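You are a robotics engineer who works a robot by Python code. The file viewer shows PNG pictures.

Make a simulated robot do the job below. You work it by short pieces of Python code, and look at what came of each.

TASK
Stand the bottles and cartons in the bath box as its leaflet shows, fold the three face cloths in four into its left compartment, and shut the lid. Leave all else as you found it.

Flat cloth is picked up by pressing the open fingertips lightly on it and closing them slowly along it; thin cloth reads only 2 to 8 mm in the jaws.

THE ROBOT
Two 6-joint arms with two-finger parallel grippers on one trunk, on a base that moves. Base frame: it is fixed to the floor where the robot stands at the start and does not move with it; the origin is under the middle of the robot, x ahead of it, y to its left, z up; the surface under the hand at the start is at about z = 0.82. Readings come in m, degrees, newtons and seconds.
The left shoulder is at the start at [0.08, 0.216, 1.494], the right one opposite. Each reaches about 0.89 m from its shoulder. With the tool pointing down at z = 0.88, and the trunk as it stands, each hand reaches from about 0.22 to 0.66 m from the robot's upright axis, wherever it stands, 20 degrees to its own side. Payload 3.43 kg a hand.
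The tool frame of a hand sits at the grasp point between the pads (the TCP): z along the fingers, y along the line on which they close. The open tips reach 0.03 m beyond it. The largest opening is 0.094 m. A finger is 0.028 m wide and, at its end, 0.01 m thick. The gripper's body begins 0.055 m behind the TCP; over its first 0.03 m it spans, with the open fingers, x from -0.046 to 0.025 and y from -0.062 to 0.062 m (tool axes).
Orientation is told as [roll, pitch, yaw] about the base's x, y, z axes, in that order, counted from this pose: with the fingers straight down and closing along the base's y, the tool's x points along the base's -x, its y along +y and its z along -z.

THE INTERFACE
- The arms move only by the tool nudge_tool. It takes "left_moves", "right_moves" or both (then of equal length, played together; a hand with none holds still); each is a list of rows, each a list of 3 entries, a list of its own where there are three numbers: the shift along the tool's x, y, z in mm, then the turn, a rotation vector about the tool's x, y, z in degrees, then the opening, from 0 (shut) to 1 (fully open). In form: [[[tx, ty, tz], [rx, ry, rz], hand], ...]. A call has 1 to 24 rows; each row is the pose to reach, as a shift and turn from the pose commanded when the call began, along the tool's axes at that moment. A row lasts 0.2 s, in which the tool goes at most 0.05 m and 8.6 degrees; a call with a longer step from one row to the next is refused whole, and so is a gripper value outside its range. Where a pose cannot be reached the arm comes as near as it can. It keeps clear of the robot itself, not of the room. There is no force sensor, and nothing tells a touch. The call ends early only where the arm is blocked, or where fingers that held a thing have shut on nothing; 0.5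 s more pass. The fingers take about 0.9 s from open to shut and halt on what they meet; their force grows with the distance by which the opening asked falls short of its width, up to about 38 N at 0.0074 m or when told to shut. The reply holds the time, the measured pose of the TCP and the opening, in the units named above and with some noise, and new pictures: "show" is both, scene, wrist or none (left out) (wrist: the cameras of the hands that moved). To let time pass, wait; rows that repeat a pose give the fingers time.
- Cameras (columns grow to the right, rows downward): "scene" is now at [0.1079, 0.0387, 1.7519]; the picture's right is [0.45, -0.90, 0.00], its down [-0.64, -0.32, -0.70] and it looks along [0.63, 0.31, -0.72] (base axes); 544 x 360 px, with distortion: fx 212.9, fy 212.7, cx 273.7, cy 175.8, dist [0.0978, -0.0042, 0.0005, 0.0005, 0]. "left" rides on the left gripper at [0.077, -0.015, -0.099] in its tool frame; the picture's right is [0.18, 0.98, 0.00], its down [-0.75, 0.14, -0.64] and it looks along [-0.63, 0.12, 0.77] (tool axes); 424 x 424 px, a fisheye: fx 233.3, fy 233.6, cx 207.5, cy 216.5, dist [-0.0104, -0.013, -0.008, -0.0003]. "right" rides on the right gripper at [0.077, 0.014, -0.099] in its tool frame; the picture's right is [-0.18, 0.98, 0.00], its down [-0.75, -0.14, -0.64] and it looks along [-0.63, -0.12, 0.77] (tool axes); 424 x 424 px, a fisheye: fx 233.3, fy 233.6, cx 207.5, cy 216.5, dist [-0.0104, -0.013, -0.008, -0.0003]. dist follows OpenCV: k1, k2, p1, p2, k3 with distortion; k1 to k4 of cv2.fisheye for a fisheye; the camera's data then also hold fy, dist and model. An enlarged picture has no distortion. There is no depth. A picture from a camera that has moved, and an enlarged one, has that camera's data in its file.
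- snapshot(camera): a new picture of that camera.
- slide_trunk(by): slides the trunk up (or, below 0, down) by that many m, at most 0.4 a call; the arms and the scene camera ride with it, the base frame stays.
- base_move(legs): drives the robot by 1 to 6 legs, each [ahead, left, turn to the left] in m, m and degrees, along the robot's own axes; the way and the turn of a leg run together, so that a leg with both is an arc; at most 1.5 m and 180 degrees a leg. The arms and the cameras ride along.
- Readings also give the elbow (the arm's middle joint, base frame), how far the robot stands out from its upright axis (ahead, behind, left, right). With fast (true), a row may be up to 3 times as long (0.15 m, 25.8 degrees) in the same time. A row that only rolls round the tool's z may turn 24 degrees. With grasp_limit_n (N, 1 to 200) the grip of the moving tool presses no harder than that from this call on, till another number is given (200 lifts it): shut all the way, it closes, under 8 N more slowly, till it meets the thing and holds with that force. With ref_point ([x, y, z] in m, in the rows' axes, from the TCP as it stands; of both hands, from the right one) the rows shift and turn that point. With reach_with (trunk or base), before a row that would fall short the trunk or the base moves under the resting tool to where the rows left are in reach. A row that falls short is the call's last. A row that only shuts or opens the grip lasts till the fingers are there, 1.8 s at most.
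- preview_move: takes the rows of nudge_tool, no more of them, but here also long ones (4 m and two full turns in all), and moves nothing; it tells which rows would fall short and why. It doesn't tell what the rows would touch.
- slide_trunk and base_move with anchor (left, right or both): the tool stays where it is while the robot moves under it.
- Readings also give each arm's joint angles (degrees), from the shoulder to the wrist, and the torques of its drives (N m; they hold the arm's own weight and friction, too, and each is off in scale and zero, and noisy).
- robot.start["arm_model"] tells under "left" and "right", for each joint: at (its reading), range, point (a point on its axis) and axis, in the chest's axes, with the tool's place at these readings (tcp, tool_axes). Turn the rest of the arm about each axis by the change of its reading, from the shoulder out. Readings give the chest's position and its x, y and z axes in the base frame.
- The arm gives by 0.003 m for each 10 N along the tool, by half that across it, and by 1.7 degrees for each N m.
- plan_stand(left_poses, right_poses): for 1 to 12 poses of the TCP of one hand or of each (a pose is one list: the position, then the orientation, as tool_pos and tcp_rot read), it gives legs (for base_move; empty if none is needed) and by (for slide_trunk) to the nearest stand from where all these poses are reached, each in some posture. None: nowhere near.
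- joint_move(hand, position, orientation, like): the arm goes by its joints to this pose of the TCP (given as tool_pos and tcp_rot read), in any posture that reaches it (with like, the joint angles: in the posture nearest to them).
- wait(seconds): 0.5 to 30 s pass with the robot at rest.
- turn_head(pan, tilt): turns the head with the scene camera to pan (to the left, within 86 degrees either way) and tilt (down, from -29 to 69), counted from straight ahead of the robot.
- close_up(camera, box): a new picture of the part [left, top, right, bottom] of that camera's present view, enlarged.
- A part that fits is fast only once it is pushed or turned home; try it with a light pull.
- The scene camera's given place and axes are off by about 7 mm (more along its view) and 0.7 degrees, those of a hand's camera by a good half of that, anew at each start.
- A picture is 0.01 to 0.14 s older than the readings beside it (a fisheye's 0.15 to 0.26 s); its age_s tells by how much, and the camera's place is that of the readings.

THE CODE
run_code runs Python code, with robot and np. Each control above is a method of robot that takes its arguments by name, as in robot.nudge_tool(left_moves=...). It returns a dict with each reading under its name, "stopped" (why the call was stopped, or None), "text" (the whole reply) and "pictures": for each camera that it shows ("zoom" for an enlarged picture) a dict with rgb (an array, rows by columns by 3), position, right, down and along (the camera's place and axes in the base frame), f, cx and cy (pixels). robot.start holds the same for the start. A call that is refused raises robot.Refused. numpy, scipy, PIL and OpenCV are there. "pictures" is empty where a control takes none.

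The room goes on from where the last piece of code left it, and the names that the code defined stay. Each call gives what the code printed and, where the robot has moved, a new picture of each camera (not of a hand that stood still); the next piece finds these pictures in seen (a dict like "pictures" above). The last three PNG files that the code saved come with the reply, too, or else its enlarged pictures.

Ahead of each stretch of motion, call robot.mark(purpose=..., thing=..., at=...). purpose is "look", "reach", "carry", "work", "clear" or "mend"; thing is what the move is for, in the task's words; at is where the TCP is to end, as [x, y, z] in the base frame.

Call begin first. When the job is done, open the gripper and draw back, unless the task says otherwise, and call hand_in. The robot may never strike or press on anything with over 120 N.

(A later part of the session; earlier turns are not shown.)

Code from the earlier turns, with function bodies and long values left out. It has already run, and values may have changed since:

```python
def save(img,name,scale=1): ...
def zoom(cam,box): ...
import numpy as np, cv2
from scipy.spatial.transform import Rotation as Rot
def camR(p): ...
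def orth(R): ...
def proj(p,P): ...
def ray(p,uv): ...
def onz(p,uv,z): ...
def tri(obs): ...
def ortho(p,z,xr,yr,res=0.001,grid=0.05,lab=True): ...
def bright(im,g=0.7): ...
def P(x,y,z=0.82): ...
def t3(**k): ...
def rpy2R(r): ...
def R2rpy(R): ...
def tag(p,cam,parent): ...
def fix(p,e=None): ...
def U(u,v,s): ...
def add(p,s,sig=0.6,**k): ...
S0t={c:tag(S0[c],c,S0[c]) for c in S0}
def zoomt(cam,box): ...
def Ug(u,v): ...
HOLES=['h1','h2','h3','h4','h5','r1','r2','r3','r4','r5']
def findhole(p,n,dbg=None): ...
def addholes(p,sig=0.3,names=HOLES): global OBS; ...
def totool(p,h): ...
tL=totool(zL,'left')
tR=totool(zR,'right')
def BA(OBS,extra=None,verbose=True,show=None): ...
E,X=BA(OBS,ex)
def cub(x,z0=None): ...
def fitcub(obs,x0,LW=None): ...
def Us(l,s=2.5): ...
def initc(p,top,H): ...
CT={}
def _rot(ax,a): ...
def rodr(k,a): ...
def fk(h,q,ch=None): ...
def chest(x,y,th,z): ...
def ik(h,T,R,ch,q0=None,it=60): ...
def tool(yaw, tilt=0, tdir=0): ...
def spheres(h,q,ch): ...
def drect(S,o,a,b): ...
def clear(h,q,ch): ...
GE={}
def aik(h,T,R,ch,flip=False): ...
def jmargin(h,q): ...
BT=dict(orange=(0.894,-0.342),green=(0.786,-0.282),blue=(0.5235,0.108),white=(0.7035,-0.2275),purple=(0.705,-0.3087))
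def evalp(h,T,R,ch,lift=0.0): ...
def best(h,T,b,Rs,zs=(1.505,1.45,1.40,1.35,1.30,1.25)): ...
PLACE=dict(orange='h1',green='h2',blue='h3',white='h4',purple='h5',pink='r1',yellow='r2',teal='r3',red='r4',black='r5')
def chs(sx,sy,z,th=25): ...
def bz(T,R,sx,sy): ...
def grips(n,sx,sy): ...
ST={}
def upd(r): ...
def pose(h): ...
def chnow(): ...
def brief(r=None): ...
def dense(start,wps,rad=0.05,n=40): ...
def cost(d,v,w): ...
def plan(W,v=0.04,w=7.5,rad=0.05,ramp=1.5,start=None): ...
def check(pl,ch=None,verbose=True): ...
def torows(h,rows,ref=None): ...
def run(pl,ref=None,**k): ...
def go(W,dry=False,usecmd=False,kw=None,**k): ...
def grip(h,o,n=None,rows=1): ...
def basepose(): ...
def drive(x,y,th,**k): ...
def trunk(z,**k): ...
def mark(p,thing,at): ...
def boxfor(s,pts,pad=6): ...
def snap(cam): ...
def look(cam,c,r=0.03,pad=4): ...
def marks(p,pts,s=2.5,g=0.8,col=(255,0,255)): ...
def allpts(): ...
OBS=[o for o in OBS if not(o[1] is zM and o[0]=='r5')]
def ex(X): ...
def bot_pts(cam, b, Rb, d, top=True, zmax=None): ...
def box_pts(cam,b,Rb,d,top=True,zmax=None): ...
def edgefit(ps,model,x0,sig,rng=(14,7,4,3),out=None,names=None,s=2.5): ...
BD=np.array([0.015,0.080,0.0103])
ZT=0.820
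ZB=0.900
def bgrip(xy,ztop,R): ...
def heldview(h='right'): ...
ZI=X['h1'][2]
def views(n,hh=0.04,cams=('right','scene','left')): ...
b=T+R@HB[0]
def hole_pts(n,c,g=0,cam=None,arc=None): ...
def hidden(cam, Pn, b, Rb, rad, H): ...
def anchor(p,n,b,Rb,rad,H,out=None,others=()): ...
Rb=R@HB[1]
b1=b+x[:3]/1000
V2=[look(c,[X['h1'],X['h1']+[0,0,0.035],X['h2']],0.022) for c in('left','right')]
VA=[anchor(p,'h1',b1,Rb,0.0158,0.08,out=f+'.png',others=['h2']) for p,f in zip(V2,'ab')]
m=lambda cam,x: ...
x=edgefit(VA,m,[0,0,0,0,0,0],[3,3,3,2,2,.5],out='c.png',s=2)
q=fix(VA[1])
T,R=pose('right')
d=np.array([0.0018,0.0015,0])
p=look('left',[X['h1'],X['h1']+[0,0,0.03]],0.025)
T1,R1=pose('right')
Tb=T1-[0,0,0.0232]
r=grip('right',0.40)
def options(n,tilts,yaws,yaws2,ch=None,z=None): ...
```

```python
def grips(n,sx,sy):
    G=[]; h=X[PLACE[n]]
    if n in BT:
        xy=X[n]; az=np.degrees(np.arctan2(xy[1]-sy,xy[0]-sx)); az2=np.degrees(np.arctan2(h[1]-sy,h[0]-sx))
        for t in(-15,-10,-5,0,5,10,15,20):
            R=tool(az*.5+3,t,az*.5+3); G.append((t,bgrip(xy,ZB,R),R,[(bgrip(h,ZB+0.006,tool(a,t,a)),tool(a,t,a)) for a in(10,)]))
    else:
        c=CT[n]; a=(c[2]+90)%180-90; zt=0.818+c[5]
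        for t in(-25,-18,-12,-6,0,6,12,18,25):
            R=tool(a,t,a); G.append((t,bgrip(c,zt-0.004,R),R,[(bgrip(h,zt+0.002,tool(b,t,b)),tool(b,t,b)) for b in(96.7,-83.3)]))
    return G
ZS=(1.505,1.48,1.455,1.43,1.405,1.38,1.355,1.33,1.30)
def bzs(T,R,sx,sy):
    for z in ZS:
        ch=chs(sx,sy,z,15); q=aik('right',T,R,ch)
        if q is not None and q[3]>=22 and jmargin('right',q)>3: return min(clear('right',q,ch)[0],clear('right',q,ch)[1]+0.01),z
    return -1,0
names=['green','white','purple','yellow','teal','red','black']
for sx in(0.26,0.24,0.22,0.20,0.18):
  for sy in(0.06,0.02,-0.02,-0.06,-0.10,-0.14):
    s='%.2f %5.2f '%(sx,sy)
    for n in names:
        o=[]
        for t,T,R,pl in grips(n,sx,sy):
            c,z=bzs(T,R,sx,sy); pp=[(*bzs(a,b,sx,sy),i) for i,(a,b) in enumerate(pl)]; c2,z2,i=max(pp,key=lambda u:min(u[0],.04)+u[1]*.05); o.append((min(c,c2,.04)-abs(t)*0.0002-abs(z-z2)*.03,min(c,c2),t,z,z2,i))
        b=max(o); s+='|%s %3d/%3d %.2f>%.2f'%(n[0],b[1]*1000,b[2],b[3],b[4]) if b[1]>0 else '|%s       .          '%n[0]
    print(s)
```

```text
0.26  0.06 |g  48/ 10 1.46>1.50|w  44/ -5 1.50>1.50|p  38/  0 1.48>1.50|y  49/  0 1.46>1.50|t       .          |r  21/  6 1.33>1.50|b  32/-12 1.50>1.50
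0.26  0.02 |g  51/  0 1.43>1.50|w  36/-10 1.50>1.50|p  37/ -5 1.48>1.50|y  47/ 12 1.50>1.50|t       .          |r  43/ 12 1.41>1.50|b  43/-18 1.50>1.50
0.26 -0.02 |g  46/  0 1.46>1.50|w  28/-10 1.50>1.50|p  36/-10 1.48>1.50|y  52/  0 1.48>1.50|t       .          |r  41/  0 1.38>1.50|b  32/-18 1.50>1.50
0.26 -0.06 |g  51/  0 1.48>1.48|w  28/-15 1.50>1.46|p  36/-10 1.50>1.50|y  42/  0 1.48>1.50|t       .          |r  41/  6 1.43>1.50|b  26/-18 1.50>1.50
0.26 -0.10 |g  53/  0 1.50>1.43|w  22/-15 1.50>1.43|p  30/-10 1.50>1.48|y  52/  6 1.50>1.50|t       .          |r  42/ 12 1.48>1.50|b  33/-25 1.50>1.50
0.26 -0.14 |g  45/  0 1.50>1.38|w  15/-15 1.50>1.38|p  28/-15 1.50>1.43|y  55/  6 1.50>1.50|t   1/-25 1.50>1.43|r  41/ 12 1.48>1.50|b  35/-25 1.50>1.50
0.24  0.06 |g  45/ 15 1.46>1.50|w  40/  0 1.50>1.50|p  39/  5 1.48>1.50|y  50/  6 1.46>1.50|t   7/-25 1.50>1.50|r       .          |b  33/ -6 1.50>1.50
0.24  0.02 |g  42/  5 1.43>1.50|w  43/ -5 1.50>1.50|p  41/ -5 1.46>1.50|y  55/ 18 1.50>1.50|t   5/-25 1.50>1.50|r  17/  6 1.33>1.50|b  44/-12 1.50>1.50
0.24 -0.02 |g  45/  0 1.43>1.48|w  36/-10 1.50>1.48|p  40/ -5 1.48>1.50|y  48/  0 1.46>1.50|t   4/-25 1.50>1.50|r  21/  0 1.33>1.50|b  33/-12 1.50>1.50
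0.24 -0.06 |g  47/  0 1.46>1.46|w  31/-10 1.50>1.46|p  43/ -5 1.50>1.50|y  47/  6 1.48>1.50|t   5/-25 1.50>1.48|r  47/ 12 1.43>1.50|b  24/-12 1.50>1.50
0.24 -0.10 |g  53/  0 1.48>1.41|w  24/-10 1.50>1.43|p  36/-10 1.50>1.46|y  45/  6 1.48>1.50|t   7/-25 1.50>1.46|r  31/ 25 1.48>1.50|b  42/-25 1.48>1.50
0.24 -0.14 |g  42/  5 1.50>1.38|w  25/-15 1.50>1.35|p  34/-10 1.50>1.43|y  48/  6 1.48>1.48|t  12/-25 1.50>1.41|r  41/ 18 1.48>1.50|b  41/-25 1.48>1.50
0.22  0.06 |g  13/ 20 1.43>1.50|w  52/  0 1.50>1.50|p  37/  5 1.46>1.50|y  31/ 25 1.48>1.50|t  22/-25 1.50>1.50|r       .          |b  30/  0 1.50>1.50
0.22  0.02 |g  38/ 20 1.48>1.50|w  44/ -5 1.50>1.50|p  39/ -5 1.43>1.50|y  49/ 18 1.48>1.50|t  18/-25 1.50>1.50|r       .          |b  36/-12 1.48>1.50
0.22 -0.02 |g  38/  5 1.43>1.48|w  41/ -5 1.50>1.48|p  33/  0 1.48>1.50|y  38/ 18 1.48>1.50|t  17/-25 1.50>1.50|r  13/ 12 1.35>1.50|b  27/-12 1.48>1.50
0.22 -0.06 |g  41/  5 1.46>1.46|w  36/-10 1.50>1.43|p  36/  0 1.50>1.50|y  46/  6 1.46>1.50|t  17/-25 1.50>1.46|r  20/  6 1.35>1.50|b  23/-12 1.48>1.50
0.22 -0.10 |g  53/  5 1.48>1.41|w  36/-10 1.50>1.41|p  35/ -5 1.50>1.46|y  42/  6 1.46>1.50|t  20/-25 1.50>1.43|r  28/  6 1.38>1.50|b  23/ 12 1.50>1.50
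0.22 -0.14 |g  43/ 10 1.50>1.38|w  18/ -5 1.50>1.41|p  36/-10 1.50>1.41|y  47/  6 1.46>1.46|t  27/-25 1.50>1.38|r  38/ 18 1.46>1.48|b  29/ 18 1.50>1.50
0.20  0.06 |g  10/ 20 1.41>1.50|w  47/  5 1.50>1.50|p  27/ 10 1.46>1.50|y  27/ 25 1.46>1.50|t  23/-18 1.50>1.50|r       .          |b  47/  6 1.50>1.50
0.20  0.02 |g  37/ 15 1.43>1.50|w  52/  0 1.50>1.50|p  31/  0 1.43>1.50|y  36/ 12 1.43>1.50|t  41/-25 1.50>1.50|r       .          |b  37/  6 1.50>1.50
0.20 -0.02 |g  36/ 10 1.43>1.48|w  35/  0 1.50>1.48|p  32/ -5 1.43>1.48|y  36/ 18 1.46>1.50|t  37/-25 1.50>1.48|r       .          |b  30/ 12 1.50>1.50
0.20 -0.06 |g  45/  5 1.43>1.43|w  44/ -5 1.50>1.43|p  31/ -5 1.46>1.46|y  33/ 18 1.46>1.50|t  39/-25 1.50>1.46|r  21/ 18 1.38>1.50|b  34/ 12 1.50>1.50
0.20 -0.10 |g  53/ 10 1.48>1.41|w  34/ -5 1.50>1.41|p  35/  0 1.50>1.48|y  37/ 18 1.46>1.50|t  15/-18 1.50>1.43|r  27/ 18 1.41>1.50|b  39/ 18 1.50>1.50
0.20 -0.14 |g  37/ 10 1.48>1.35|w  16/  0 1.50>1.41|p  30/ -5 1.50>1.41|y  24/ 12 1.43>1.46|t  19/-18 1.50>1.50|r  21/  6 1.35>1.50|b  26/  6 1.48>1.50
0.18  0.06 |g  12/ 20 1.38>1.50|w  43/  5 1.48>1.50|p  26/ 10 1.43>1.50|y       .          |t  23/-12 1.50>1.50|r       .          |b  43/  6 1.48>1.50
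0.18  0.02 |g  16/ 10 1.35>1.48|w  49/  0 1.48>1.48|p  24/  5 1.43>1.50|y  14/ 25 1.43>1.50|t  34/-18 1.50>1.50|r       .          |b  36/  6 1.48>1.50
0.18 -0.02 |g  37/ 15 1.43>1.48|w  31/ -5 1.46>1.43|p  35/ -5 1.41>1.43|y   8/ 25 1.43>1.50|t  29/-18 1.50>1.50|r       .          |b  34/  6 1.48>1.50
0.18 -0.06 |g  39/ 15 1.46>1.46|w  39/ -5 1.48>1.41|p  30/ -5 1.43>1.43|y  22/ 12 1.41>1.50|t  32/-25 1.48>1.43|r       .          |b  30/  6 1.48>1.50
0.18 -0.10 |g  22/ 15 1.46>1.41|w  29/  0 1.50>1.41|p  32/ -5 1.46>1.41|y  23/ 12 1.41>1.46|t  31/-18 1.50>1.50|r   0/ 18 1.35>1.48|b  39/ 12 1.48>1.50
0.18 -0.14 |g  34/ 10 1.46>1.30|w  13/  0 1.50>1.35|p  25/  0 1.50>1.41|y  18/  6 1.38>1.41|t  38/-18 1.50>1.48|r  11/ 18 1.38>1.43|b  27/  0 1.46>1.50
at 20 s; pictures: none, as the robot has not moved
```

```python
def ev(T,R,ch):
    q=aik('right',T,R,ch)
    if q is None or q[3]<22 or jmargin('right',q)<3: return -1
    c=clear('right',q,ch); return min(c[0],c[1]+0.01)
def grips2(n,sx,sy):
    G=[]; h=X[PLACE[n]]
    if n in BT:
        xy=X[n]; az=np.degrees(np.arctan2(xy[1]-sy,xy[0]-sx))
        for t in np.arange(-15,28,2.5):
            R=tool(az*.7,t,az*.7); G.append((t,bgrip(xy,ZB,R),R,[(bgrip(h,ZB+0.006,tool(a,t,a)),tool(a,t,a)) for a in(12,)]))
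    else:
        c=CT[n]; a=(c[2]+90)%180-90; zt=0.818+c[5]
        for t in np.arange(-27,28,3):
            R=tool(a,t,a); G.append((t,bgrip(c,zt-0.004,R),R,[(bgrip(h,zt+0.002,tool(b,t,b)),tool(b,t,b)) for b in(96.7,-83.3)]))
    return G
res=[]
for sx in(0.235,0.22,0.205):
  for sy in(0.02,-0.01,-0.04,-0.07):
    for z in(1.493,1.47,1.45):
        ch=chs(sx,sy,z,15); row=[]
        for n in ['green','blue','white','purple','pink','yellow','teal','red','black']:
            o=[]
            for t,T,R,pl in grips2(n,sx,sy):
                c=ev(T,R,ch)
                if c>0: o.append((min(c,max(ev(a,b,ch) for a,b in pl),.04)-abs(t)*1e-5,t))
            row.append((n[:2],)+(max(o) if o else(-1,0)))
        print(sx,sy,z,' '.join('%s %3d/%3d'%(a,max(b*1000,-9),c) for a,b,c in row))
```

```text
0.235 0.02 1.493 gr  39/ 17 bl  39/ -5 wh  39/ -7 pu  25/  2 pi  39/ -9 ye  39/ 15 te  -9/  0 re  -9/  0 bl  39/-15
0.235 0.02 1.47 gr  39/ 12 bl  39/ -5 wh  31/-10 pu  21/ -2 pi  39/ -9 ye  39/  9 te  -9/  0 re  -9/  0 bl  26/-18
0.235 0.02 1.45 gr  36/ 10 bl  39/ -5 wh  26/-15 pu  14/ -5 pi  39/ -9 ye  39/  3 te  -9/  0 re  -9/  0 bl  26/-24
0.235 -0.01 1.493 gr  39/ 12 bl  39/ -5 wh  34/-10 pu  33/ -2 pi  39/ -9 ye  39/ 15 te  -9/  0 re  -9/  0 bl  38/-15
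0.235 -0.01 1.47 gr  39/ 10 bl  39/ -5 wh  27/-12 pu  21/ -5 pi  39/ -9 ye  39/  6 te  -9/  0 re  -9/  0 bl  30/-21
0.235 -0.01 1.45 gr  39/  5 bl  39/ -5 wh  18/-15 pu  13/ -7 pi  39/ -9 ye  35/  3 te  -9/  0 re  -9/  0 bl  33/-27
0.235 -0.04 1.493 gr  39/ 10 bl  39/ -2 wh  23/ -7 pu  39/ -5 pi  39/ -9 ye  39/ 12 te  -9/  0 re  -9/  0 bl  39/-18
0.235 -0.04 1.47 gr  39/  5 bl  39/ -2 wh   8/-10 pu  34/-10 pi  39/ -9 ye  39/  6 te  -9/  0 re  -9/  0 bl  39/-24
0.235 -0.04 1.45 gr  39/  2 bl  39/ -2 wh  -9/-15 pu  30/-12 pi  39/ -9 ye  40/  0 te  -9/  0 re  27/ 27 bl  19/-27
0.235 -0.07 1.493 gr  36/ 10 bl  34/  2 wh  13/ -5 pu  39/ -7 pi  39/ -9 ye  39/ 12 te  -9/  0 re  -9/  0 bl  31/-18
0.235 -0.07 1.47 gr  33/  5 bl  39/ -2 wh   2/ -7 pu  28/-10 pi  39/ -9 ye  39/  3 te  -9/  0 re  36/ 27 bl  31/-24
0.235 -0.07 1.45 gr  25/  2 bl  39/ -2 wh  -9/  0 pu  18/-12 pi  39/ -9 ye  39/ -3 te  -9/  0 re  39/ 18 bl  11/-27
0.22 0.02 1.493 gr  36/ 22 bl  39/ -5 wh  39/ -5 pu  29/  5 pi  39/ -9 ye  37/ 27 te   8/-27 re  -9/  0 bl  39/ -9
0.22 0.02 1.47 gr  38/ 17 bl  39/ -5 wh  35/ -7 pu  19/  2 pi  39/ -9 ye  39/ 15 te  -9/  0 re  -9/  0 bl  36/-15
0.22 0.02 1.45 gr  39/ 12 bl  39/ -5 wh  30/-12 pu  17/ -2 pi  39/ -9 ye  39/  9 te  -9/  0 re  -9/  0 bl  20/-18
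0.22 -0.01 1.493 gr  39/ 17 bl  39/ -2 wh  35/ -5 pu  35/  0 pi  39/ -9 ye  39/ 24 te   7/-27 re  -9/  0 bl  37/-12
0.22 -0.01 1.47 gr  39/ 12 bl  39/ -5 wh  31/-10 pu  25/ -2 pi  39/ -9 ye  39/ 12 te  -9/  0 re  -9/  0 bl  26/-15
0.22 -0.01 1.45 gr  34/ 10 bl  39/ -5 wh  21/-12 pu  16/ -5 pi  39/ -9 ye  39/  6 te  -9/  0 re  -9/  0 bl  25/-21
0.22 -0.04 1.493 gr  39/ 12 bl  36/  0 wh  19/ -2 pu  39/ -2 pi  39/ -9 ye  39/ 24 te   8/-27 re  -9/  0 bl  29/-12
0.22 -0.04 1.47 gr  39/ 10 bl  39/ -2 wh  14/ -7 pu  34/ -5 pi  39/ -9 ye  39/ 12 te  -9/  0 re  -9/  0 bl  33/-18
0.22 -0.04 1.45 gr  39/  5 bl  39/ -2 wh   2/-10 pu  34/-10 pi  39/ -9 ye  39/  6 te  -9/  0 re  -9/  0 bl  16/-21
0.22 -0.07 1.493 gr  39/ 12 bl  30/  5 wh   9/  0 pu  39/ -5 pi  39/-15 ye  39/ 24 te   4/-24 re  -9/  0 bl  23/-12
0.22 -0.07 1.47 gr  38/  7 bl  38/  0 wh   4/ -5 pu  34/ -7 pi  39/ -9 ye  39/ 12 te  -9/  0 re  -9/  0 bl  29/-18
0.22 -0.07 1.45 gr  28/  5 bl  39/ -2 wh  -9/-12 pu  23/-10 pi  39/ -9 ye  35/  6 te  -9/  0 re  31/ 27 bl  25/-24
0.205 0.02 1.493 gr  25/ 27 bl  37/ -2 wh  39/ -2 pu  29/ 10 pi  39/ -9 ye  -9/  0 te  24/-27 re  -9/  0 bl  26/ -3
0.205 0.02 1.47 gr  26/ 22 bl  39/ -5 wh  39/ -5 pu  22/  5 pi  39/ -9 ye  35/ 24 te  -9/  0 re  -9/  0 bl  32/ -9
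0.205 0.02 1.45 gr  34/ 17 bl  39/ -5 wh  30/ -7 pu  15/  2 pi  39/ -9 ye  39/ 15 te  -9/  0 re  -9/  0 bl  32/-15
0.205 -0.01 1.493 gr  33/ 22 bl  32/  2 wh  35/ -2 pu  32/  5 pi  39/ -9 ye  -9/  0 te  22/-27 re  -9/  0 bl  20/  6
0.205 -0.01 1.47 gr  36/ 17 bl  38/ -2 wh  26/ -5 pu  27/  0 pi  39/ -9 ye  29/ 24 te  -9/  0 re  -9/  0 bl  36/-12
0.205 -0.01 1.45 gr  39/ 12 bl  39/ -5 wh  17/ -7 pu  20/ -2 pi  39/ -9 ye  32/ 15 te  -9/  0 re  -9/  0 bl  21/-15
0.205 -0.04 1.493 gr  39/ 17 bl  29/  5 wh  19/  0 pu  40/  0 pi  39/ -9 ye  -9/  0 te  13/-24 re  -9/  0 bl  19/  6
0.205 -0.04 1.47 gr  39/ 12 bl  36/  0 wh  11/ -2 pu  38/ -2 pi  39/ -9 ye  38/ 21 te  -9/  0 re  -9/  0 bl  28/-12
0.205 -0.04 1.45 gr  37/ 10 bl  39/ -2 wh   3/ -5 pu  29/ -5 pi  39/ -9 ye  39/ 12 te  -9/  0 re  -9/  0 bl  30/-18
0.205 -0.07 1.493 gr  31/ 17 bl  24/ 10 wh   9/  2 pu  33/  0 pi  -9/  0 ye  -9/  0 te  14/-24 re  -9/  0 bl  21/  9
0.205 -0.07 1.47 gr  32/ 12 bl  30/  5 wh   1/  0 pu  36/ -5 pi  39/-12 ye  39/ 21 te  -9/  0 re  -9/  0 bl  21/-12
0.205 -0.07 1.45 gr  21/ 10 bl  33/  2 wh  -9/ -7 pu  29/ -7 pi  39/ -9 ye  39/ 12 te  -9/  0 re  -9/  0 bl  24/-18
at 20 s; pictures: none, as the robot has not moved
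```

```python
chB=chest(0.087,0.173,15,1.4935)
def camat(h,T,R):
    t=tL if h=='left' else tR; s=dict(S0t[h]); s['position']=T+R@t['position']
    for k in('right','down','along'): s[k]=R@t[k]
    s['PR']=R@t['PR']; return s
for T in([0.47,0.52,1.04],[0.50,0.54,1.06],[0.48,0.50,1.06]):
  for yaw,t,td in((-55,25,-55),(-55,30,-45),(-50,35,-45)):
    R=tool(yaw,t,td); q=aik('left',np.array(T),R,chB); c=camat('left',np.array(T),R)
    print(T,yaw,t,q.round(0),'jm %.0f'%jmargin('left',q),c['position'].round(2),proj(fix(c),[X[n] for n in('h2','h5','r1','r5')]).round(0).tolist())
Rg=tool(-18,17,-18); Tg=bgrip(X['green'],ZB,Rg)
for ch in(chnow(),chB):
  for dz,t in((0.10,5),(0.13,5),(0.10,10),(0.04,15),(0,17)):
    R=tool(-18,t,-18); q=aik('right',Tg+[0,0,dz],R,ch); print(dz,t,q.round(0),np.round(clear('right',q,ch),3))
```

```text
[0.47, 0.52, 1.04] -55 25 [  16.    3.    0.  110.   27. -109.  -76.] jm 6 [0.39 0.6  1.1 ] [[219.0, 209.0], [177.0, 230.0], [207.0, 184.0], [151.0, 221.0]]
[0.47, 0.52, 1.04] -55 30 [  18.    0.    0.  112.   30. -104.  -79.] jm 11 [0.39 0.6  1.09] [[211.0, 192.0], [169.0, 214.0], [197.0, 168.0], [143.0, 208.0]]
[0.47, 0.52, 1.04] -50 35 [  21.   -1.    0.  111.   35. -102.  -76.] jm 13 [0.38 0.6  1.08] [[203.0, 176.0], [159.0, 195.0], [192.0, 152.0], [134.0, 187.0]]
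[0.5, 0.54, 1.06] -55 25 [  16.   10.    0.  106.   27. -111.  -76.] jm 4 [0.42 0.62 1.12] [[204.0, 199.0], [165.0, 222.0], [189.0, 172.0], [139.0, 213.0]]
[0.5, 0.54, 1.06] -55 30 [  18.    7.    0.  108.   31. -106.  -78.] jm 9 [0.42 0.62 1.11] [[194.0, 182.0], [157.0, 207.0], [178.0, 157.0], [130.0, 200.0]]
[0.5, 0.54, 1.06] -50 35 [  21.    6.    0.  107.   36. -104.  -74.] jm 11 [0.41 0.62 1.1 ] [[188.0, 165.0], [147.0, 186.0], [174.0, 139.0], [121.0, 178.0]]
[0.48, 0.5, 1.06] -55 25 [  13.    4.    0.  113.   27. -111.  -72.] jm 4 [0.4  0.58 1.12] [[223.0, 197.0], [179.0, 221.0], [212.0, 168.0], [153.0, 211.0]]
[0.48, 0.5, 1.06] -55 30 [  15.    1.    0.  115.   30. -105.  -74.] jm 10 [0.4  0.58 1.11] [[214.0, 179.0], [171.0, 205.0], [201.0, 152.0], [144.0, 197.0]]
[0.48, 0.5, 1.06] -50 35 [  17.   -0.    0.  114.   35. -103.  -71.] jm 12 [0.39 0.58 1.1 ] [[208.0, 163.0], [162.0, 185.0], [198.0, 137.0], [136.0, 176.0]]
0.1 5 [ 33.  25.   0.  79.   0. -99.  -0.] [0.029 0.286 0.12 ]
0.13 5 [  33.   26.    0.   83.    0. -104.   -0.] [0.035 0.289 0.12 ]
0.1 10 [ 33.  22.   0.  83.   0. -95.  -0.] [0.026 0.286 0.126]
0.04 15 [ 33.  18.   0.  77.   0. -80.  -0.] [0.008 0.282 0.132]
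0 17 [ 33.  17.   0.  71.   0. -71.  -0.] [-0.009  0.279  0.134]
0.1 5 [ 40.  46.   0.  42.   1. -83.  -8.] [0.094 0.286 0.12 ]
0.13 5 [ 40.  45.   0.  49.   1. -89.  -7.] [0.098 0.289 0.12 ]
0.1 10 [ 41.  41.   0.  51.   1. -82.  -8.] [0.076 0.286 0.126]
0.04 15 [ 41.  39.   0.  42.   2. -67.  -9.] [0.053 0.282 0.132]
0 17 [ 41.  43.   0.  28.   3. -54.  -9.] [0.046 0.279 0.134]
at 20 s; pictures: none, as the robot has not moved
```

```python
T,R=pose('right'); Th=Tg+[0,0,0.125]; Rh=tool(-18,6,-18)
W={'right':[(T+[-0.01,-0.004,0.07],R,0.45),([0.745,0.12,1.07],tool(8,12,8),0.5),(Th,Rh,0.52)]}
mark('reach','green bottle',Tg)
r=go(W,rad=0.06,v=[0.03,0.045,0.045]); brief(r)
r=drive(0.085,0.171,15,anchor='right'); brief(r); print(r['text'][:300])
ch=chnow(); print('shoulder',ch[1]@GE['right']['S']+ch[0])
```

```text
right rows 18 clear(leaf,lid,wall) [0.028 0.043 0.121] at [13  0 17] jmargin 9@11 min elbow 45 max dq 10 end q [  33.   25.    0.   83.    0. -102.   -0.]
t 24.0 stopped: None | chest [0.1536, 0.071, 1.4935] base [0.1503, 0.0689, 14.9]
  left [0.4949, 0.567, 0.9993] [-0.1, 0.0, 14.9] w 0.0941 q [25.1, 10.5, 0.0, 97.0, 0.1, -107.6, -25.1] tq [-0.39, 12.24, 0.16, 6.88, 0.01, -0.01, -0.02]
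  right [0.7807, -0.2796, 1.0416] [0.0, -6.1, -17.9] w 0.0493 q [33.0, 24.9, 0.0, 83.6, 0.0, -102.3, -0.3] tq [0.19, 17.2, 0.38, 8.34, 0.03, 0.34, 0.05]
t 26.8 stopped: None | chest [0.0852, 0.1714, 1.4935] base [0.085, 0.1696, 15.0]
  left [0.4268, 0.667, 0.9991] [-0.1, 0.0, 14.9] w 0.0941 q [25.1, 10.5, 0.0, 97.0, 0.1, -107.6, -25.1] tq [-0.74, 12.3, 0.22, 7.37, 0.0, -0.08, 0.05]
  right [0.7797, -0.2808, 1.0428] [-0.1, -6.1, -18.3] w 0.0493 q [40.2, 44.4, 0.0, 49.7, 0.7, -88.1, -7.1] tq [0.33, 22.15, 0.5, 7.43, 0.0, 0.23, 0.02]
t: 26.8
left_tool_pos: [0.4268, 0.667, 0.9991]
left_tcp_rot: [-0.1, 0.0, 14.9]
left_gripper_width: 0.0941
left_joint angles: [25.1, 10.5, 0.0, 97.0, 0.1, -107.6, -25.1]
left_joint torques: [-0.74, 12.3, 0.22, 7.37, 0.0, -0.08, 0.05]
left_elbow: [0.186, 0.4651, 1.144]
right_tool_pos: [0.7797, -0.2808
shoulder [ 0.2174 -0.0167  1.494 ]
at 27 s; pictures: scene, right, left
```

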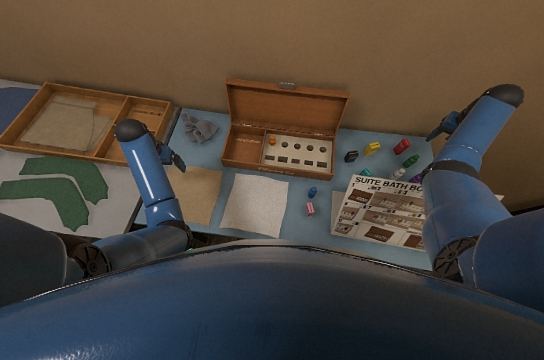

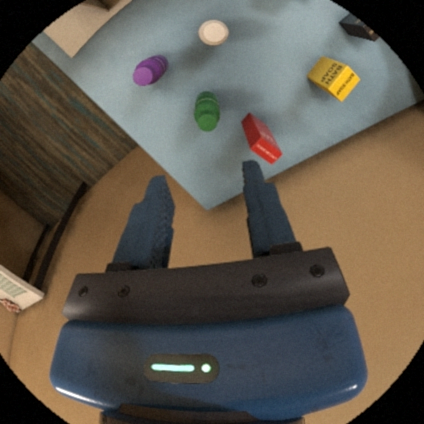

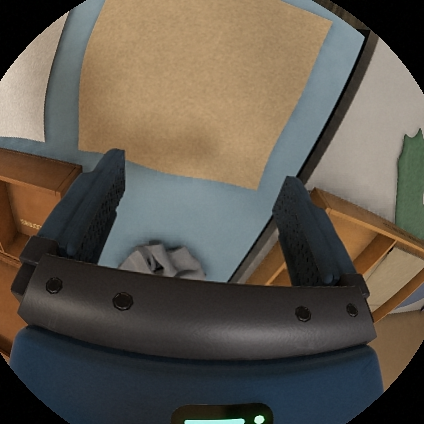

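```python
BD=np.array([0.0149,0.080,0.0103]); BP={}
def fitbot(n,ps,xy,out=None):
    m=lambda cam,x: bot_pts(cam,np.array([xy[0],xy[1],ZT])+x[:3]/1000,np.eye(3),BD)
    x=edgefit(ps,m,[0,0,0],[3,3,0.7],out=out,s=2); return np.array(xy[:2])+x[:2]/1000
def Rz(a): return rodr([0,0,1],np.radians(a))
def fitcar(n,ps,out=None,free=True):
    c=CT[n]
    m=lambda cam,x: box_pts(cam,np.array([c[0],c[1],ZT])+x[:3]/1000,Rz(c[2]+x[3]),c[3:]+x[4:]/1000)
    x=edgefit(ps,m,[0]*7,[3,3,0.5,3]+([1,1,2.5] if free else [.1,.1,.2]),out=out,s=2); return np.array([c[0]+x[0]/1000,c[1]+x[1]/1000,c[2]+x[3],*(c[3:]+x[4:]/1000)])
def lookitem(cam,xy,H=0.08,r=0.03): return look(cam,[[xy[0],xy[1],ZT],[xy[0],xy[1],ZT+H]],r)
for n in('green','purple'):
    BP[n]=fitbot(n,lookitem('right',X[n]),X[n],out='a.png' if n=='green' else None); print(n,BP[n])
for n,f in(('red','b.png'),('yellow','c.png')):
    c=fitcar(n,[lookitem('right',CT[n]),lookitem('scene',CT[n])],out=f); print(n,c); CT[n]=c
G1=[look('scene',[0.70,0.73,0.84],0.12)]
```

```text
fit [ 1.1  -1.01  0.46] sd [0.12 0.08 0.35] inliers 33/50
green [ 0.7871 -0.2821]
fit [ 0.72 -1.17  1.55] sd [0.04 0.19 0.56] inliers 30/49
purple [ 0.7068 -0.31  ]
fit [ 2.17 -0.25 -4.85 -0.79  0.71 -0.25  1.77] sd [0.11 0.05 0.19 0.26 0.11 0.11 0.2 ] inliers 71/101
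red [   0.8513   -0.2386 -153.6396    0.0345    0.0197    0.0826]
fit [-1.77 -0.08 -3.21 -1.44 -0.29  0.09  2.09] sd [0.06 0.05 0.18 0.29 0.11 0.16 0.34] inliers 88/108
yellow [  0.8105  -0.1146 121.2714   0.0421   0.0245   0.0696]
at 27 s; pictures: a.png, b.png, c.png
```

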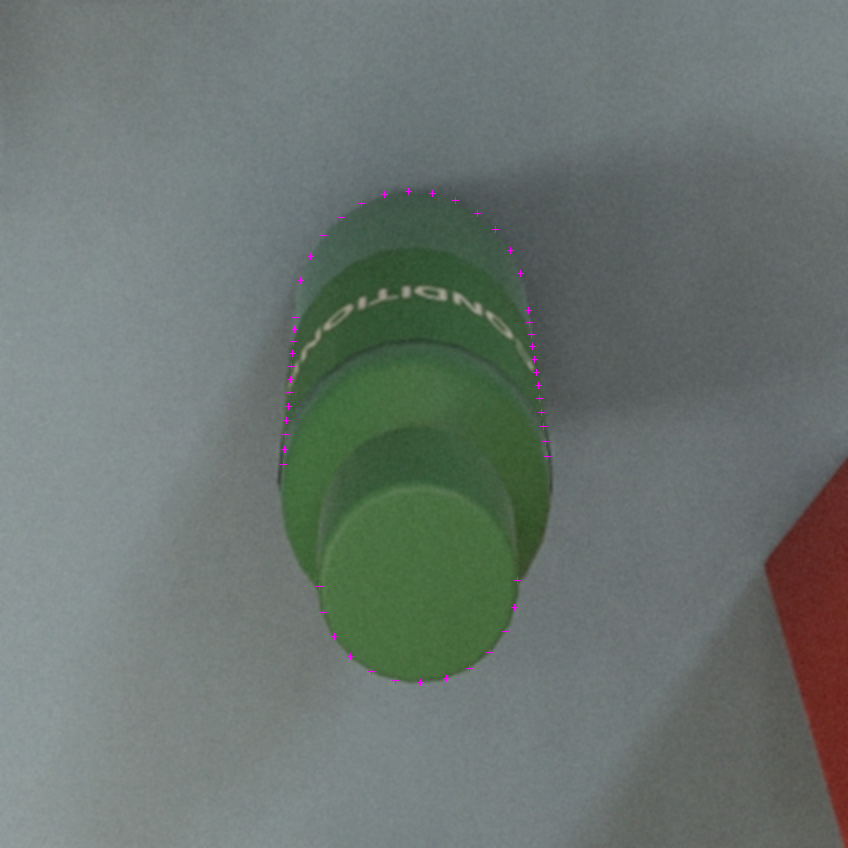

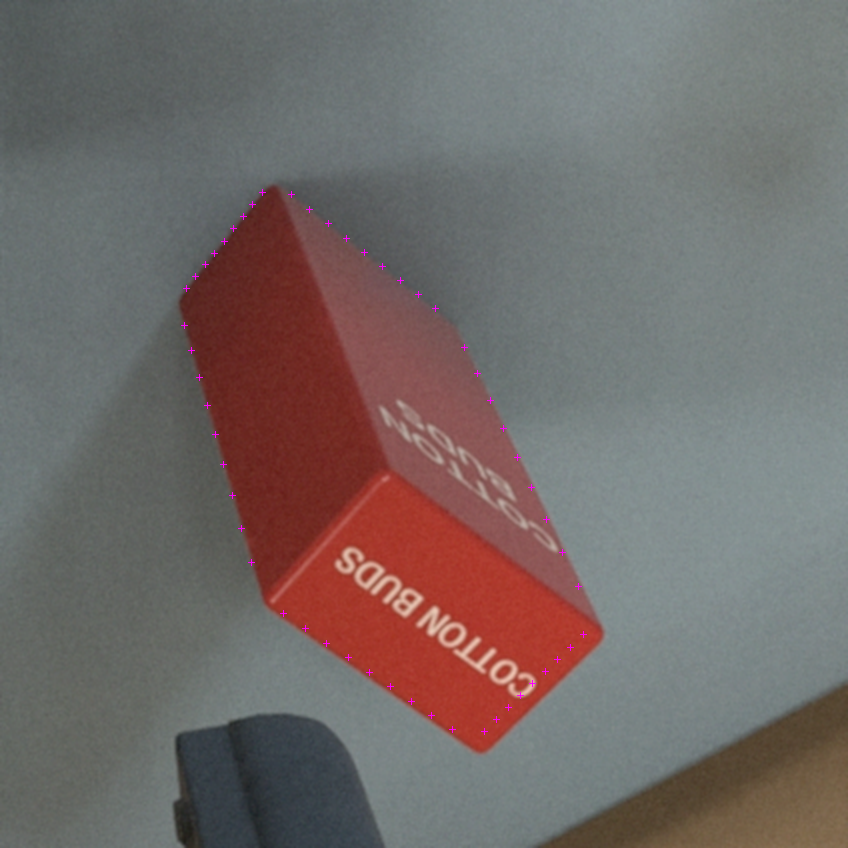

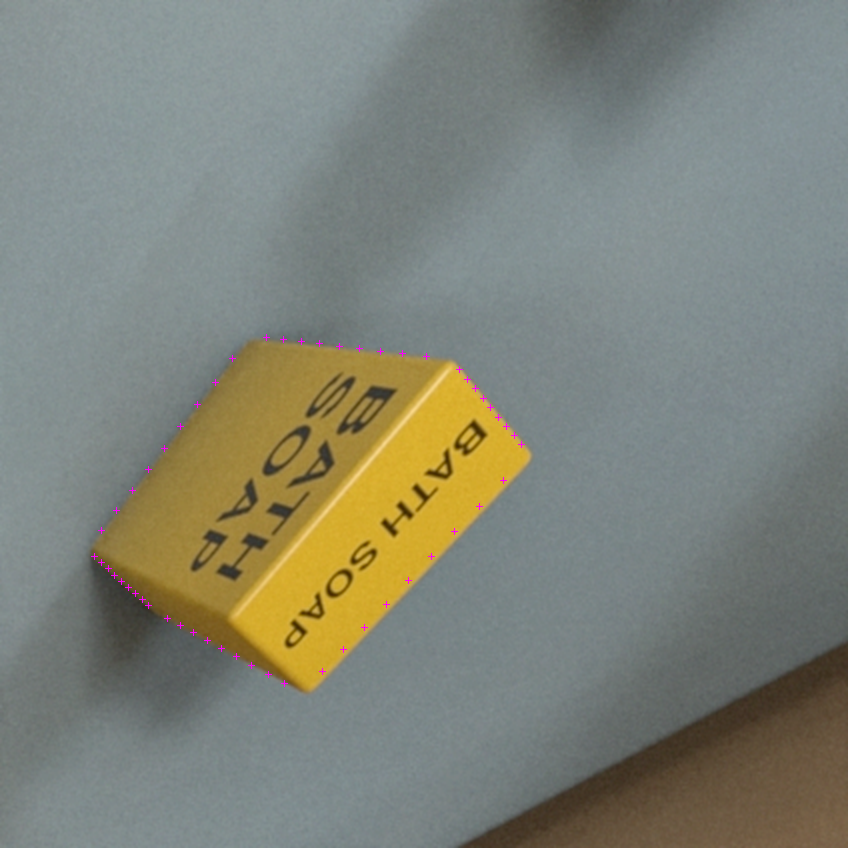

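```python
CT['red'][:]=[0.8500,-0.2385,26.5,0.036,0.020,0.080]; CT['yellow'][:]=[0.8110,-0.1146,121.5,0.042,0.026,0.066]
def heldbot(b0,out='a.png'):
    z=heldview()
    m=lambda cam,x: bot_pts(cam,np.array([b0[0],b0[1],ZT])+x[:3]/1000,Rot.from_rotvec(np.radians([x[3],x[4],0])).as_matrix(),BD)
    x=edgefit(z,m,[0,0,0,0,0],[3,3,.5,1,1],out=out,s=2)
    T,R=pose('right'); H=(R.T@(np.array([b0[0],b0[1],ZT])+x[:3]/1000-T),R.T@Rot.from_rotvec(np.radians([x[3],x[4],0])).as_matrix()); print('in hand',H[0],H[1][:,2]); return H
Rg=tool(-18,17,-18); Tg=bgrip(BP['green'],ZB,Rg)
mark('reach','green bottle',Tg)
r=go({'right':[(Tg+[0,0,0.035],tool(-18,15,-18),0.48),(Tg,Rg,0.42)]},v=[0.035,0.015]); print('err',(pose('right')[0]-Tg)*1000,ST['right_tcp_rot'])
r=grip('right',0,12); brief(r)
HB=heldbot(BP['green'])
T,R=pose('right'); Rp=tool(12,17,12); Tp=np.array([*X['h2'][:2],ZI+0.007])-Rp@HB[0]+[0.0014,0.002,0]
TLv=np.array([0.48,0.50,1.06]); RLv=tool(-50,35,-45)
W={'right':[(T+[0,0,0.05],tool(-18,15,-18)),([0.77,-0.22,1.05],tool(-12,12,-12)),([0.73,0.08,1.05],tool(5,14,5)),(Tp+[0,0,0.06],Rp),(Tp,Rp)],'left':[(TLv,RLv)]}
pl=go(W,dry=True,rad=0.08,v=[0.03,0.045,0.045,0.045,0.025])
def armgap(pl):
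    ch=chnow(); o=[]
    for a,b in zip(pl['left'],pl['right']):
        A=spheres('left',aik('left',a[0],a[1],ch),ch); B=spheres('right',aik('right',b[0],b[1],ch),ch)
        o.append((np.linalg.norm(A[:,None,:3]-B[None,:,:3],axis=2)-A[:,None,3]-B[None,:,3]).min())
    return np.round(min(o),3),int(np.argmin(o))
print(armgap(pl))
```

```text
right rows 7 clear(leaf,lid,wall) [0.051 0.28  0.123] at [5 6 0] jmargin 22@6 min elbow 24 max dq 9 end q [ 41.  44.   0.  24.   3. -52.  -9.]
err [ 0.3825 -0.8969 -0.4387] [0.2, -16.8, -18.2]
grip [0.0202] None
t 30.8 stopped: None | chest [0.0857, 0.1702, 1.4936] base [0.0851, 0.1694, 15.0]
  left [0.4272, 0.6661, 0.9993] [-0.1, 0.0, 14.9] w 0.0941 q [25.1, 10.5, 0.0, 97.0, 0.1, -107.6, -25.1] tq [-0.52, 12.43, 0.3, 7.27, -0.02, 0.0, 0.03]
  right [0.7817, -0.2809, 0.9157] [0.1, -16.8, -18.2] w 0.0202 q [40.6, 44.4, 0.0, 24.6, 3.0, -52.3, -9.1] tq [-0.19, 20.01, 0.75, 6.6, 0.06, 0.32, 0.04]
fit [-0.64 -0.22  1.71 -0.34 -1.23] sd [0.17 0.1  0.35 0.16 0.26] inliers 37/47
in hand [ 0.0224 -0.      0.0914] [-0.2676  0.0007 -0.9635]
right rows 19 clear(leaf,lid,wall) [0.047 0.054 0.131] at [ 9 18  1] jmargin 17@9 min elbow 30 max dq 12 end q [-18.  30.   0.  59.  -6. -73.  22.]
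left rows 19 clear(leaf,lid,wall) [0.436 0.257 0.325] at [18 18 18] jmargin 8@0 min elbow 98 max dq 3 end q [  18.    0.    0.  114.   35. -103.  -71.]
(np.float64(0.206), 18)
at 31 s; pictures: scene, right, a.png
```

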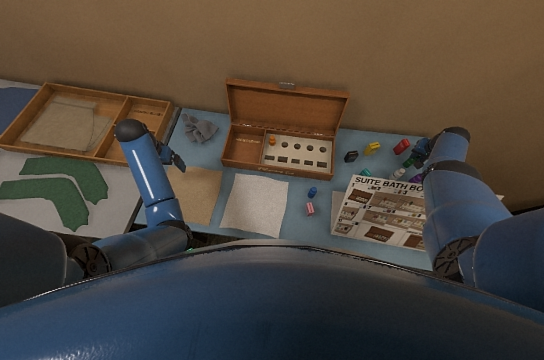

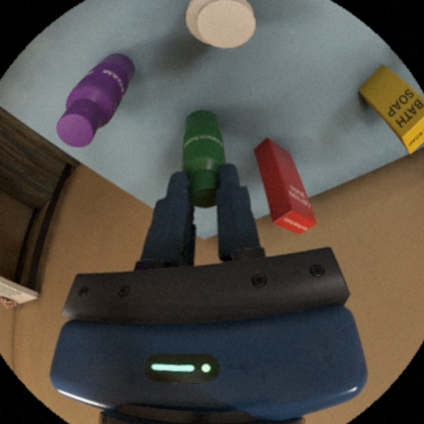

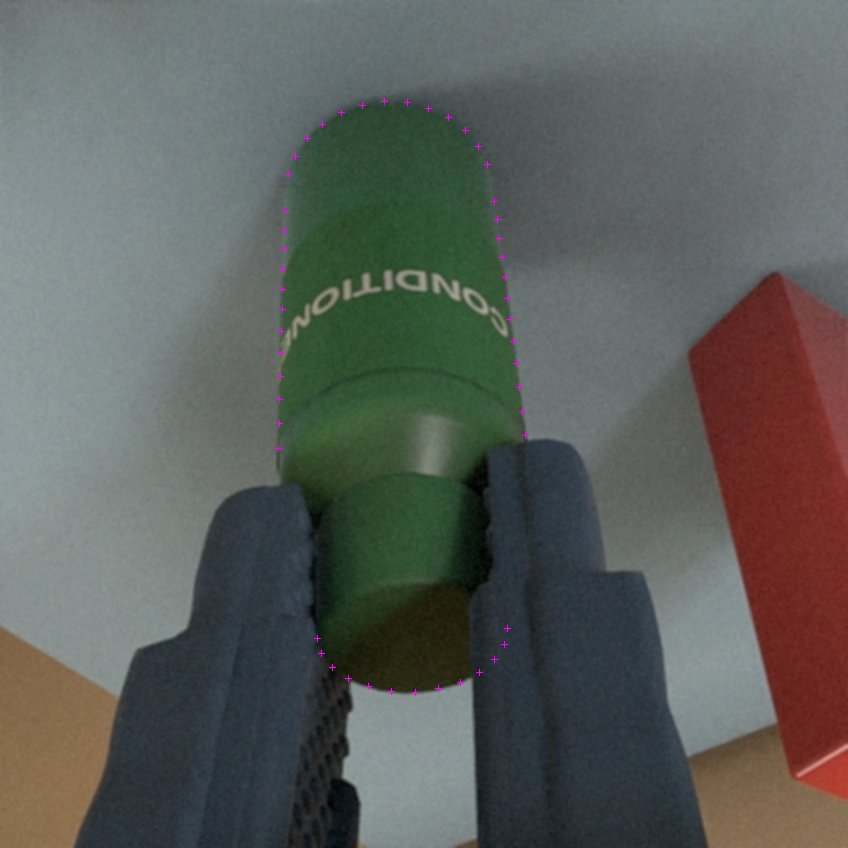

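```python
mark('carry','green bottle',Tp)
r=run(pl,grasp_limit_n=12); brief(r)
def offbot(n,others=(),oth_l=None):
    T,R=pose('right'); b=T+R@HB[0]; Rb=R@HB[1]
    V=[look('right',[X[n],X[n]+[0,0,0.04]]+[X[k] for k in others],0.022),look('left',[X[n],X[n]+[0,0,0.04]]+[X[k] for k in (others if oth_l is None else oth_l)],0.022)]
    VA=[anchor(p,n,b,Rb,0.0175,0.08,out=f+'.png',others=o) for p,f,o in zip(V,'ab',(others,others if oth_l is None else oth_l))]
    m=lambda cam,x: bot_pts(cam,b+x[:3]/1000,Rot.from_rotvec(np.radians([x[3],x[4],0])).as_matrix(),BD,top=False,zmax=0.04)
    x1=edgefit(VA[0],m,[0,0,0,0,0],[3,3,.3,1,1]); print('right only: bottom - hole',(b+x1[:3]/1000-X[n])*1000)
    x=edgefit(VA[::-1],m,x1,[3,3,3,1,1],out='c.png',s=2); d=b+x[:3]/1000-X[n]; print('both: bottom - hole (mm)',d*1000,'tilt',x[3:])
    return d
d=offbot('h2',['h3'])
```

```text
t 35.0 stopped: None | chest [0.0864, 0.1701, 1.4935] base [0.0851, 0.1693, 15.0]
  left [0.4806, 0.4998, 1.0604] [3.5, -34.9, -51.1] w 0.0941 q [17.7, 0.2, 0.0, 114.2, 35.1, -102.9, -70.9] tq [-0.17, 8.61, 0.44, 7.19, 0.66, 0.29, 0.06]
  right [0.72, 0.281, 0.9558] [0.0, -17.0, 12.2] w 0.0199 q [-18.0, 29.4, 0.0, 59.3, -6.2, -72.8, 21.7] tq [-0.08, 19.03, 0.6, 8.07, 0.11, 0.37, 0.04]
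fit [1.1  1.8  0.03] sd [0.05 0.06 0.04] inliers 38/38
fit [ 7.6  -6.5   0.22] sd [0.27 0.23 0.22] inliers 18/26
fit [-1.08 -1.97 -0.01 -0.14 -1.56] sd [0.23 0.08 0.29 0.18 0.85] inliers 32/37
right only: bottom - hole [-1.4203  0.3508  4.9193]
fit [-0.31 -2.07 -5.26 -0.46 -2.13] sd [0.11 0.08 0.11 0.2  0.33] inliers 51/68
both: bottom - hole (mm) [-0.6523  0.2551 -0.3379] tilt [-0.4608 -2.126 ]
at 35 s; pictures: scene, right, left, a.png, b.png, c.png
```

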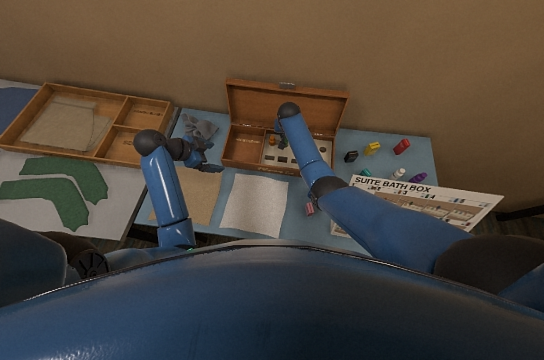

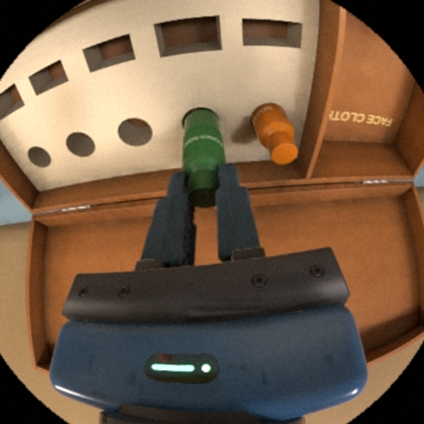

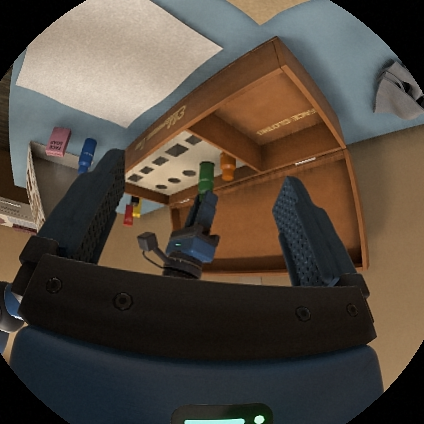

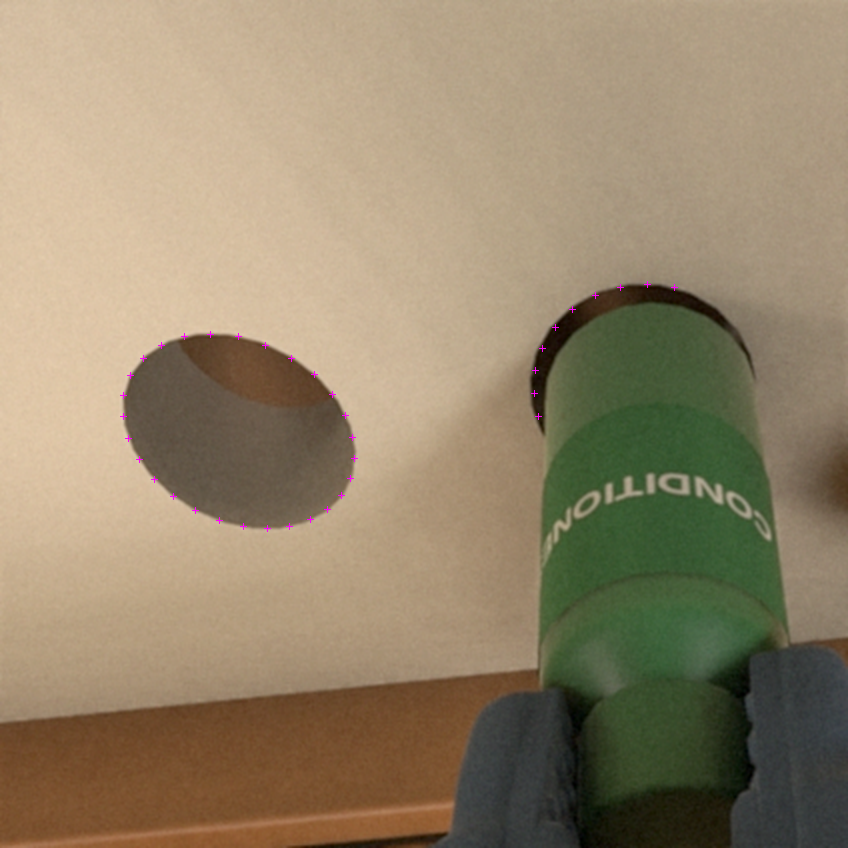

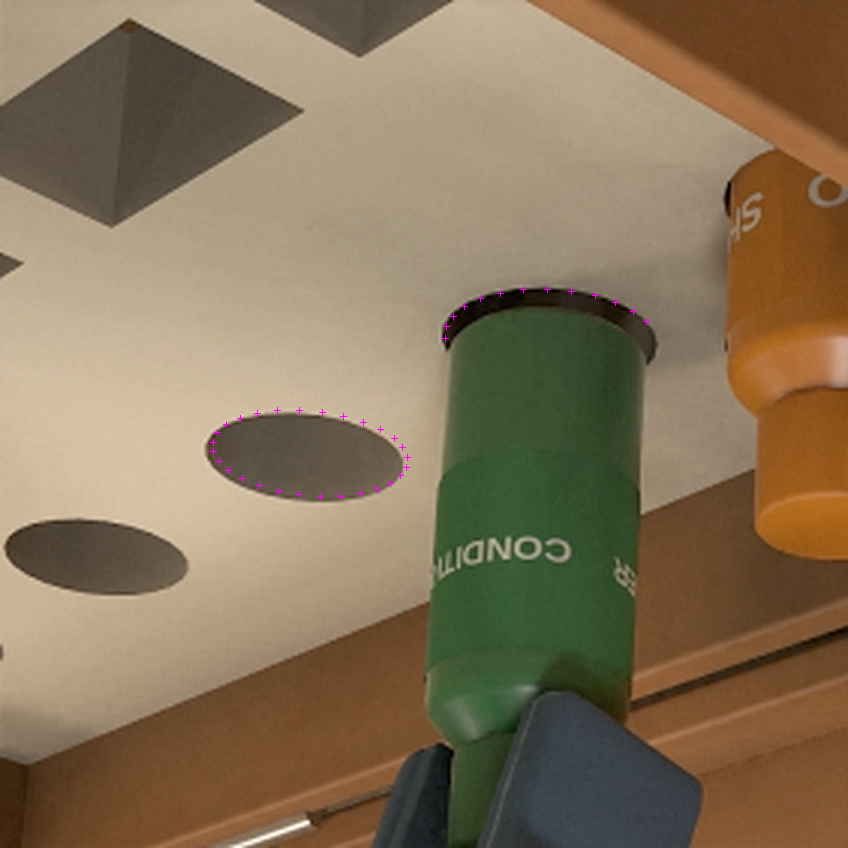

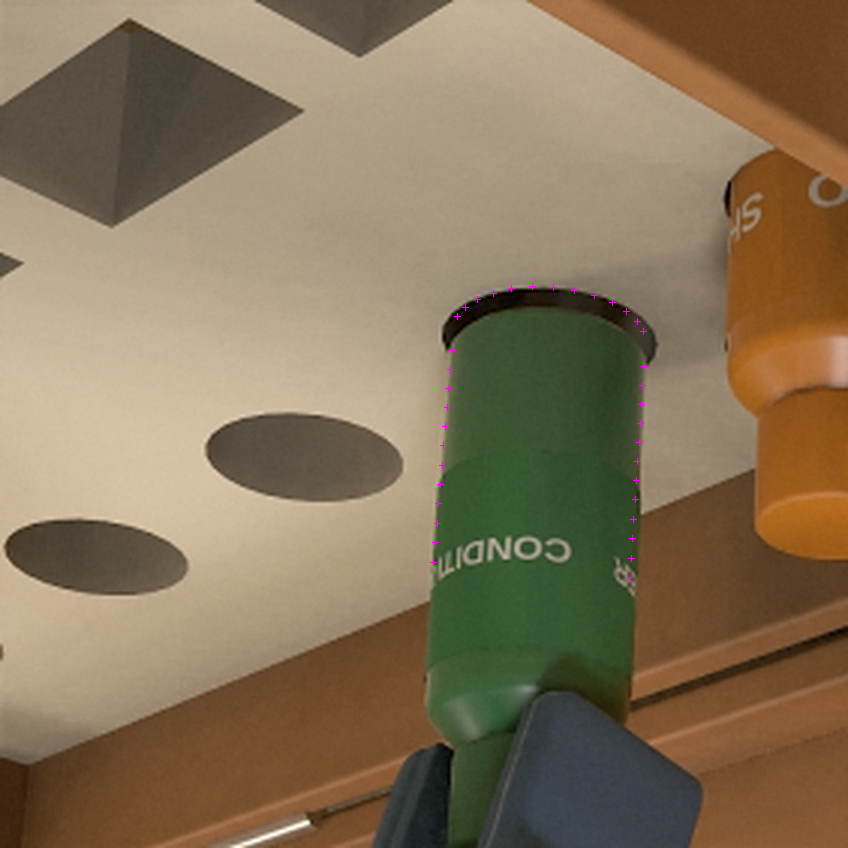

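```python
pL=look('left',[X[n] for n in HOLES],0.025); pR=look('right',[X[n] for n in HOLES],0.025); pS=look('scene',[X[n] for n in HOLES],0.025)
Xs=dict(X)
for n in HOLES: X[n]=X[n]+[0.0076,-0.0065,0]
addholes(pL,names=['h3','h4','h5','r1','r2','r3','r4']); 
obsL=[o for o in OBS if o[1] is pL]
X.update(Xs); addholes(pR,names=['h3','h4','h5','r1','r2','r3','r4','r5']); addholes(pS,names=['r1','r2','r3','h4','h5'])
save(marks(pL,[X[n] for n in HOLES],2),'a.png')
E,Xn=BA(OBS,ex,show=HOLES+['bFRb','divB'])
```

```text
h3 [33.6 33.7] [ 0.2 -1.8] | h4 [33.6 33.7] [ 1.  -3.8] | h5 [33.7 34.4] [ 1.8 -6. ] | r2 [29.5 45.8] [-2.1  0.3] | r3 [23.5 40. ] [-1.6 -1.2] | r4 [23.4 39.9] [-1.1 -3. ] | 
h3 [32.2 32. ] [0.8 1.8] | h4 [32.  31.5] [0.8 2.2] | h5 [31.4 32. ] [1.1 2.6] | r2 [28.4 43.8] [1.6 1.2] | r3 [22.4 38.1] [1.6 2.1] | r4 [22.4 37.8] [1.6 2.7] | r5 [28.4 44.1] [1.7 3.1] | 
r1 [22.9 45.4] [-0.3 -0.1] | r2 [29.  44.9] [-0.4  0.4] | h5 [32.6 32.8] [-0.5  0.4] | 
rms 0.6562046843293333
scene [ 1.29 -1.3   0.43  0.19  0.32 -0.48] [1.74 1.96 1.7  0.13 0.11 0.1 ]
left [ 2.16 -0.08 12.95  0.35  0.03  0.38] [0.21 0.61 0.85 0.09 0.07 0.09]
right [ 2.36 -0.5  -5.51  0.09 -0.66 -0.11] [0.25 0.63 0.94 0.11 0.08 0.07]
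bFRb [0.6126 0.038  0.8215] [1.  0.7 1.2] [0.3, 0.5, 0.6, 0.4]
divB [0.7617 0.3836 0.8903] [1.2 1.1 1.7] [1.0, 0.4, 0.4, 0.4, 1.2]
h1 [0.718  0.34   0.8583] [0.7 0.5 0.9] [0.0, 0.1, 0.1, 0.1, 0.1, 0.0]
h2 [0.725  0.2801 0.8583] [0.7 0.5 0.9] [0.0, 0.2, 0.0, 0.0, 0.0, 0.0]
h3 [0.7321 0.2204 0.8583] [0.7 0.4 0.9] [0.0, 0.1, 0.0, 0.0, 0.1, 0.1, 0.0, 0.1]
h4 [0.739  0.1607 0.8584] [0.8 0.4 0.9] [0.0, 0.1, 0.1, 0.1, 0.1, 0.2, 0.1, 0.1]
h5 [0.746  0.1009 0.8584] [0.8 0.5 0.9] [0.1, 0.1, 0.0, 0.1, 0.1, 0.1]
r1 [0.6382 0.3308 0.8584] [0.7 0.5 0.9] [0.3, 0.1, 0.1, 0.1, 0.2]
r2 [0.6453 0.2708 0.8583] [0.7 0.4 0.9] [0.0, 0.2, 0.2, 0.1, 0.1, 0.1, 0.1, 0.2, 0.1]
r3 [0.6524 0.2111 0.8583] [0.7 0.4 0.9] [0.0, 0.2, 0.1, 0.1, 0.2, 0.1, 0.1, 0.2]
r4 [0.6594 0.1514 0.8583] [0.7 0.4 0.9] [0.0, 0.2, 0.1, 0.1, 0.2, 0.1, 0.1, 0.3]
r5 [0.6665 0.0915 0.8583] [0.7 0.5 0.9] [0.1, 0.1, 0.2, 0.1]
at 35 s; pictures: a.png
```

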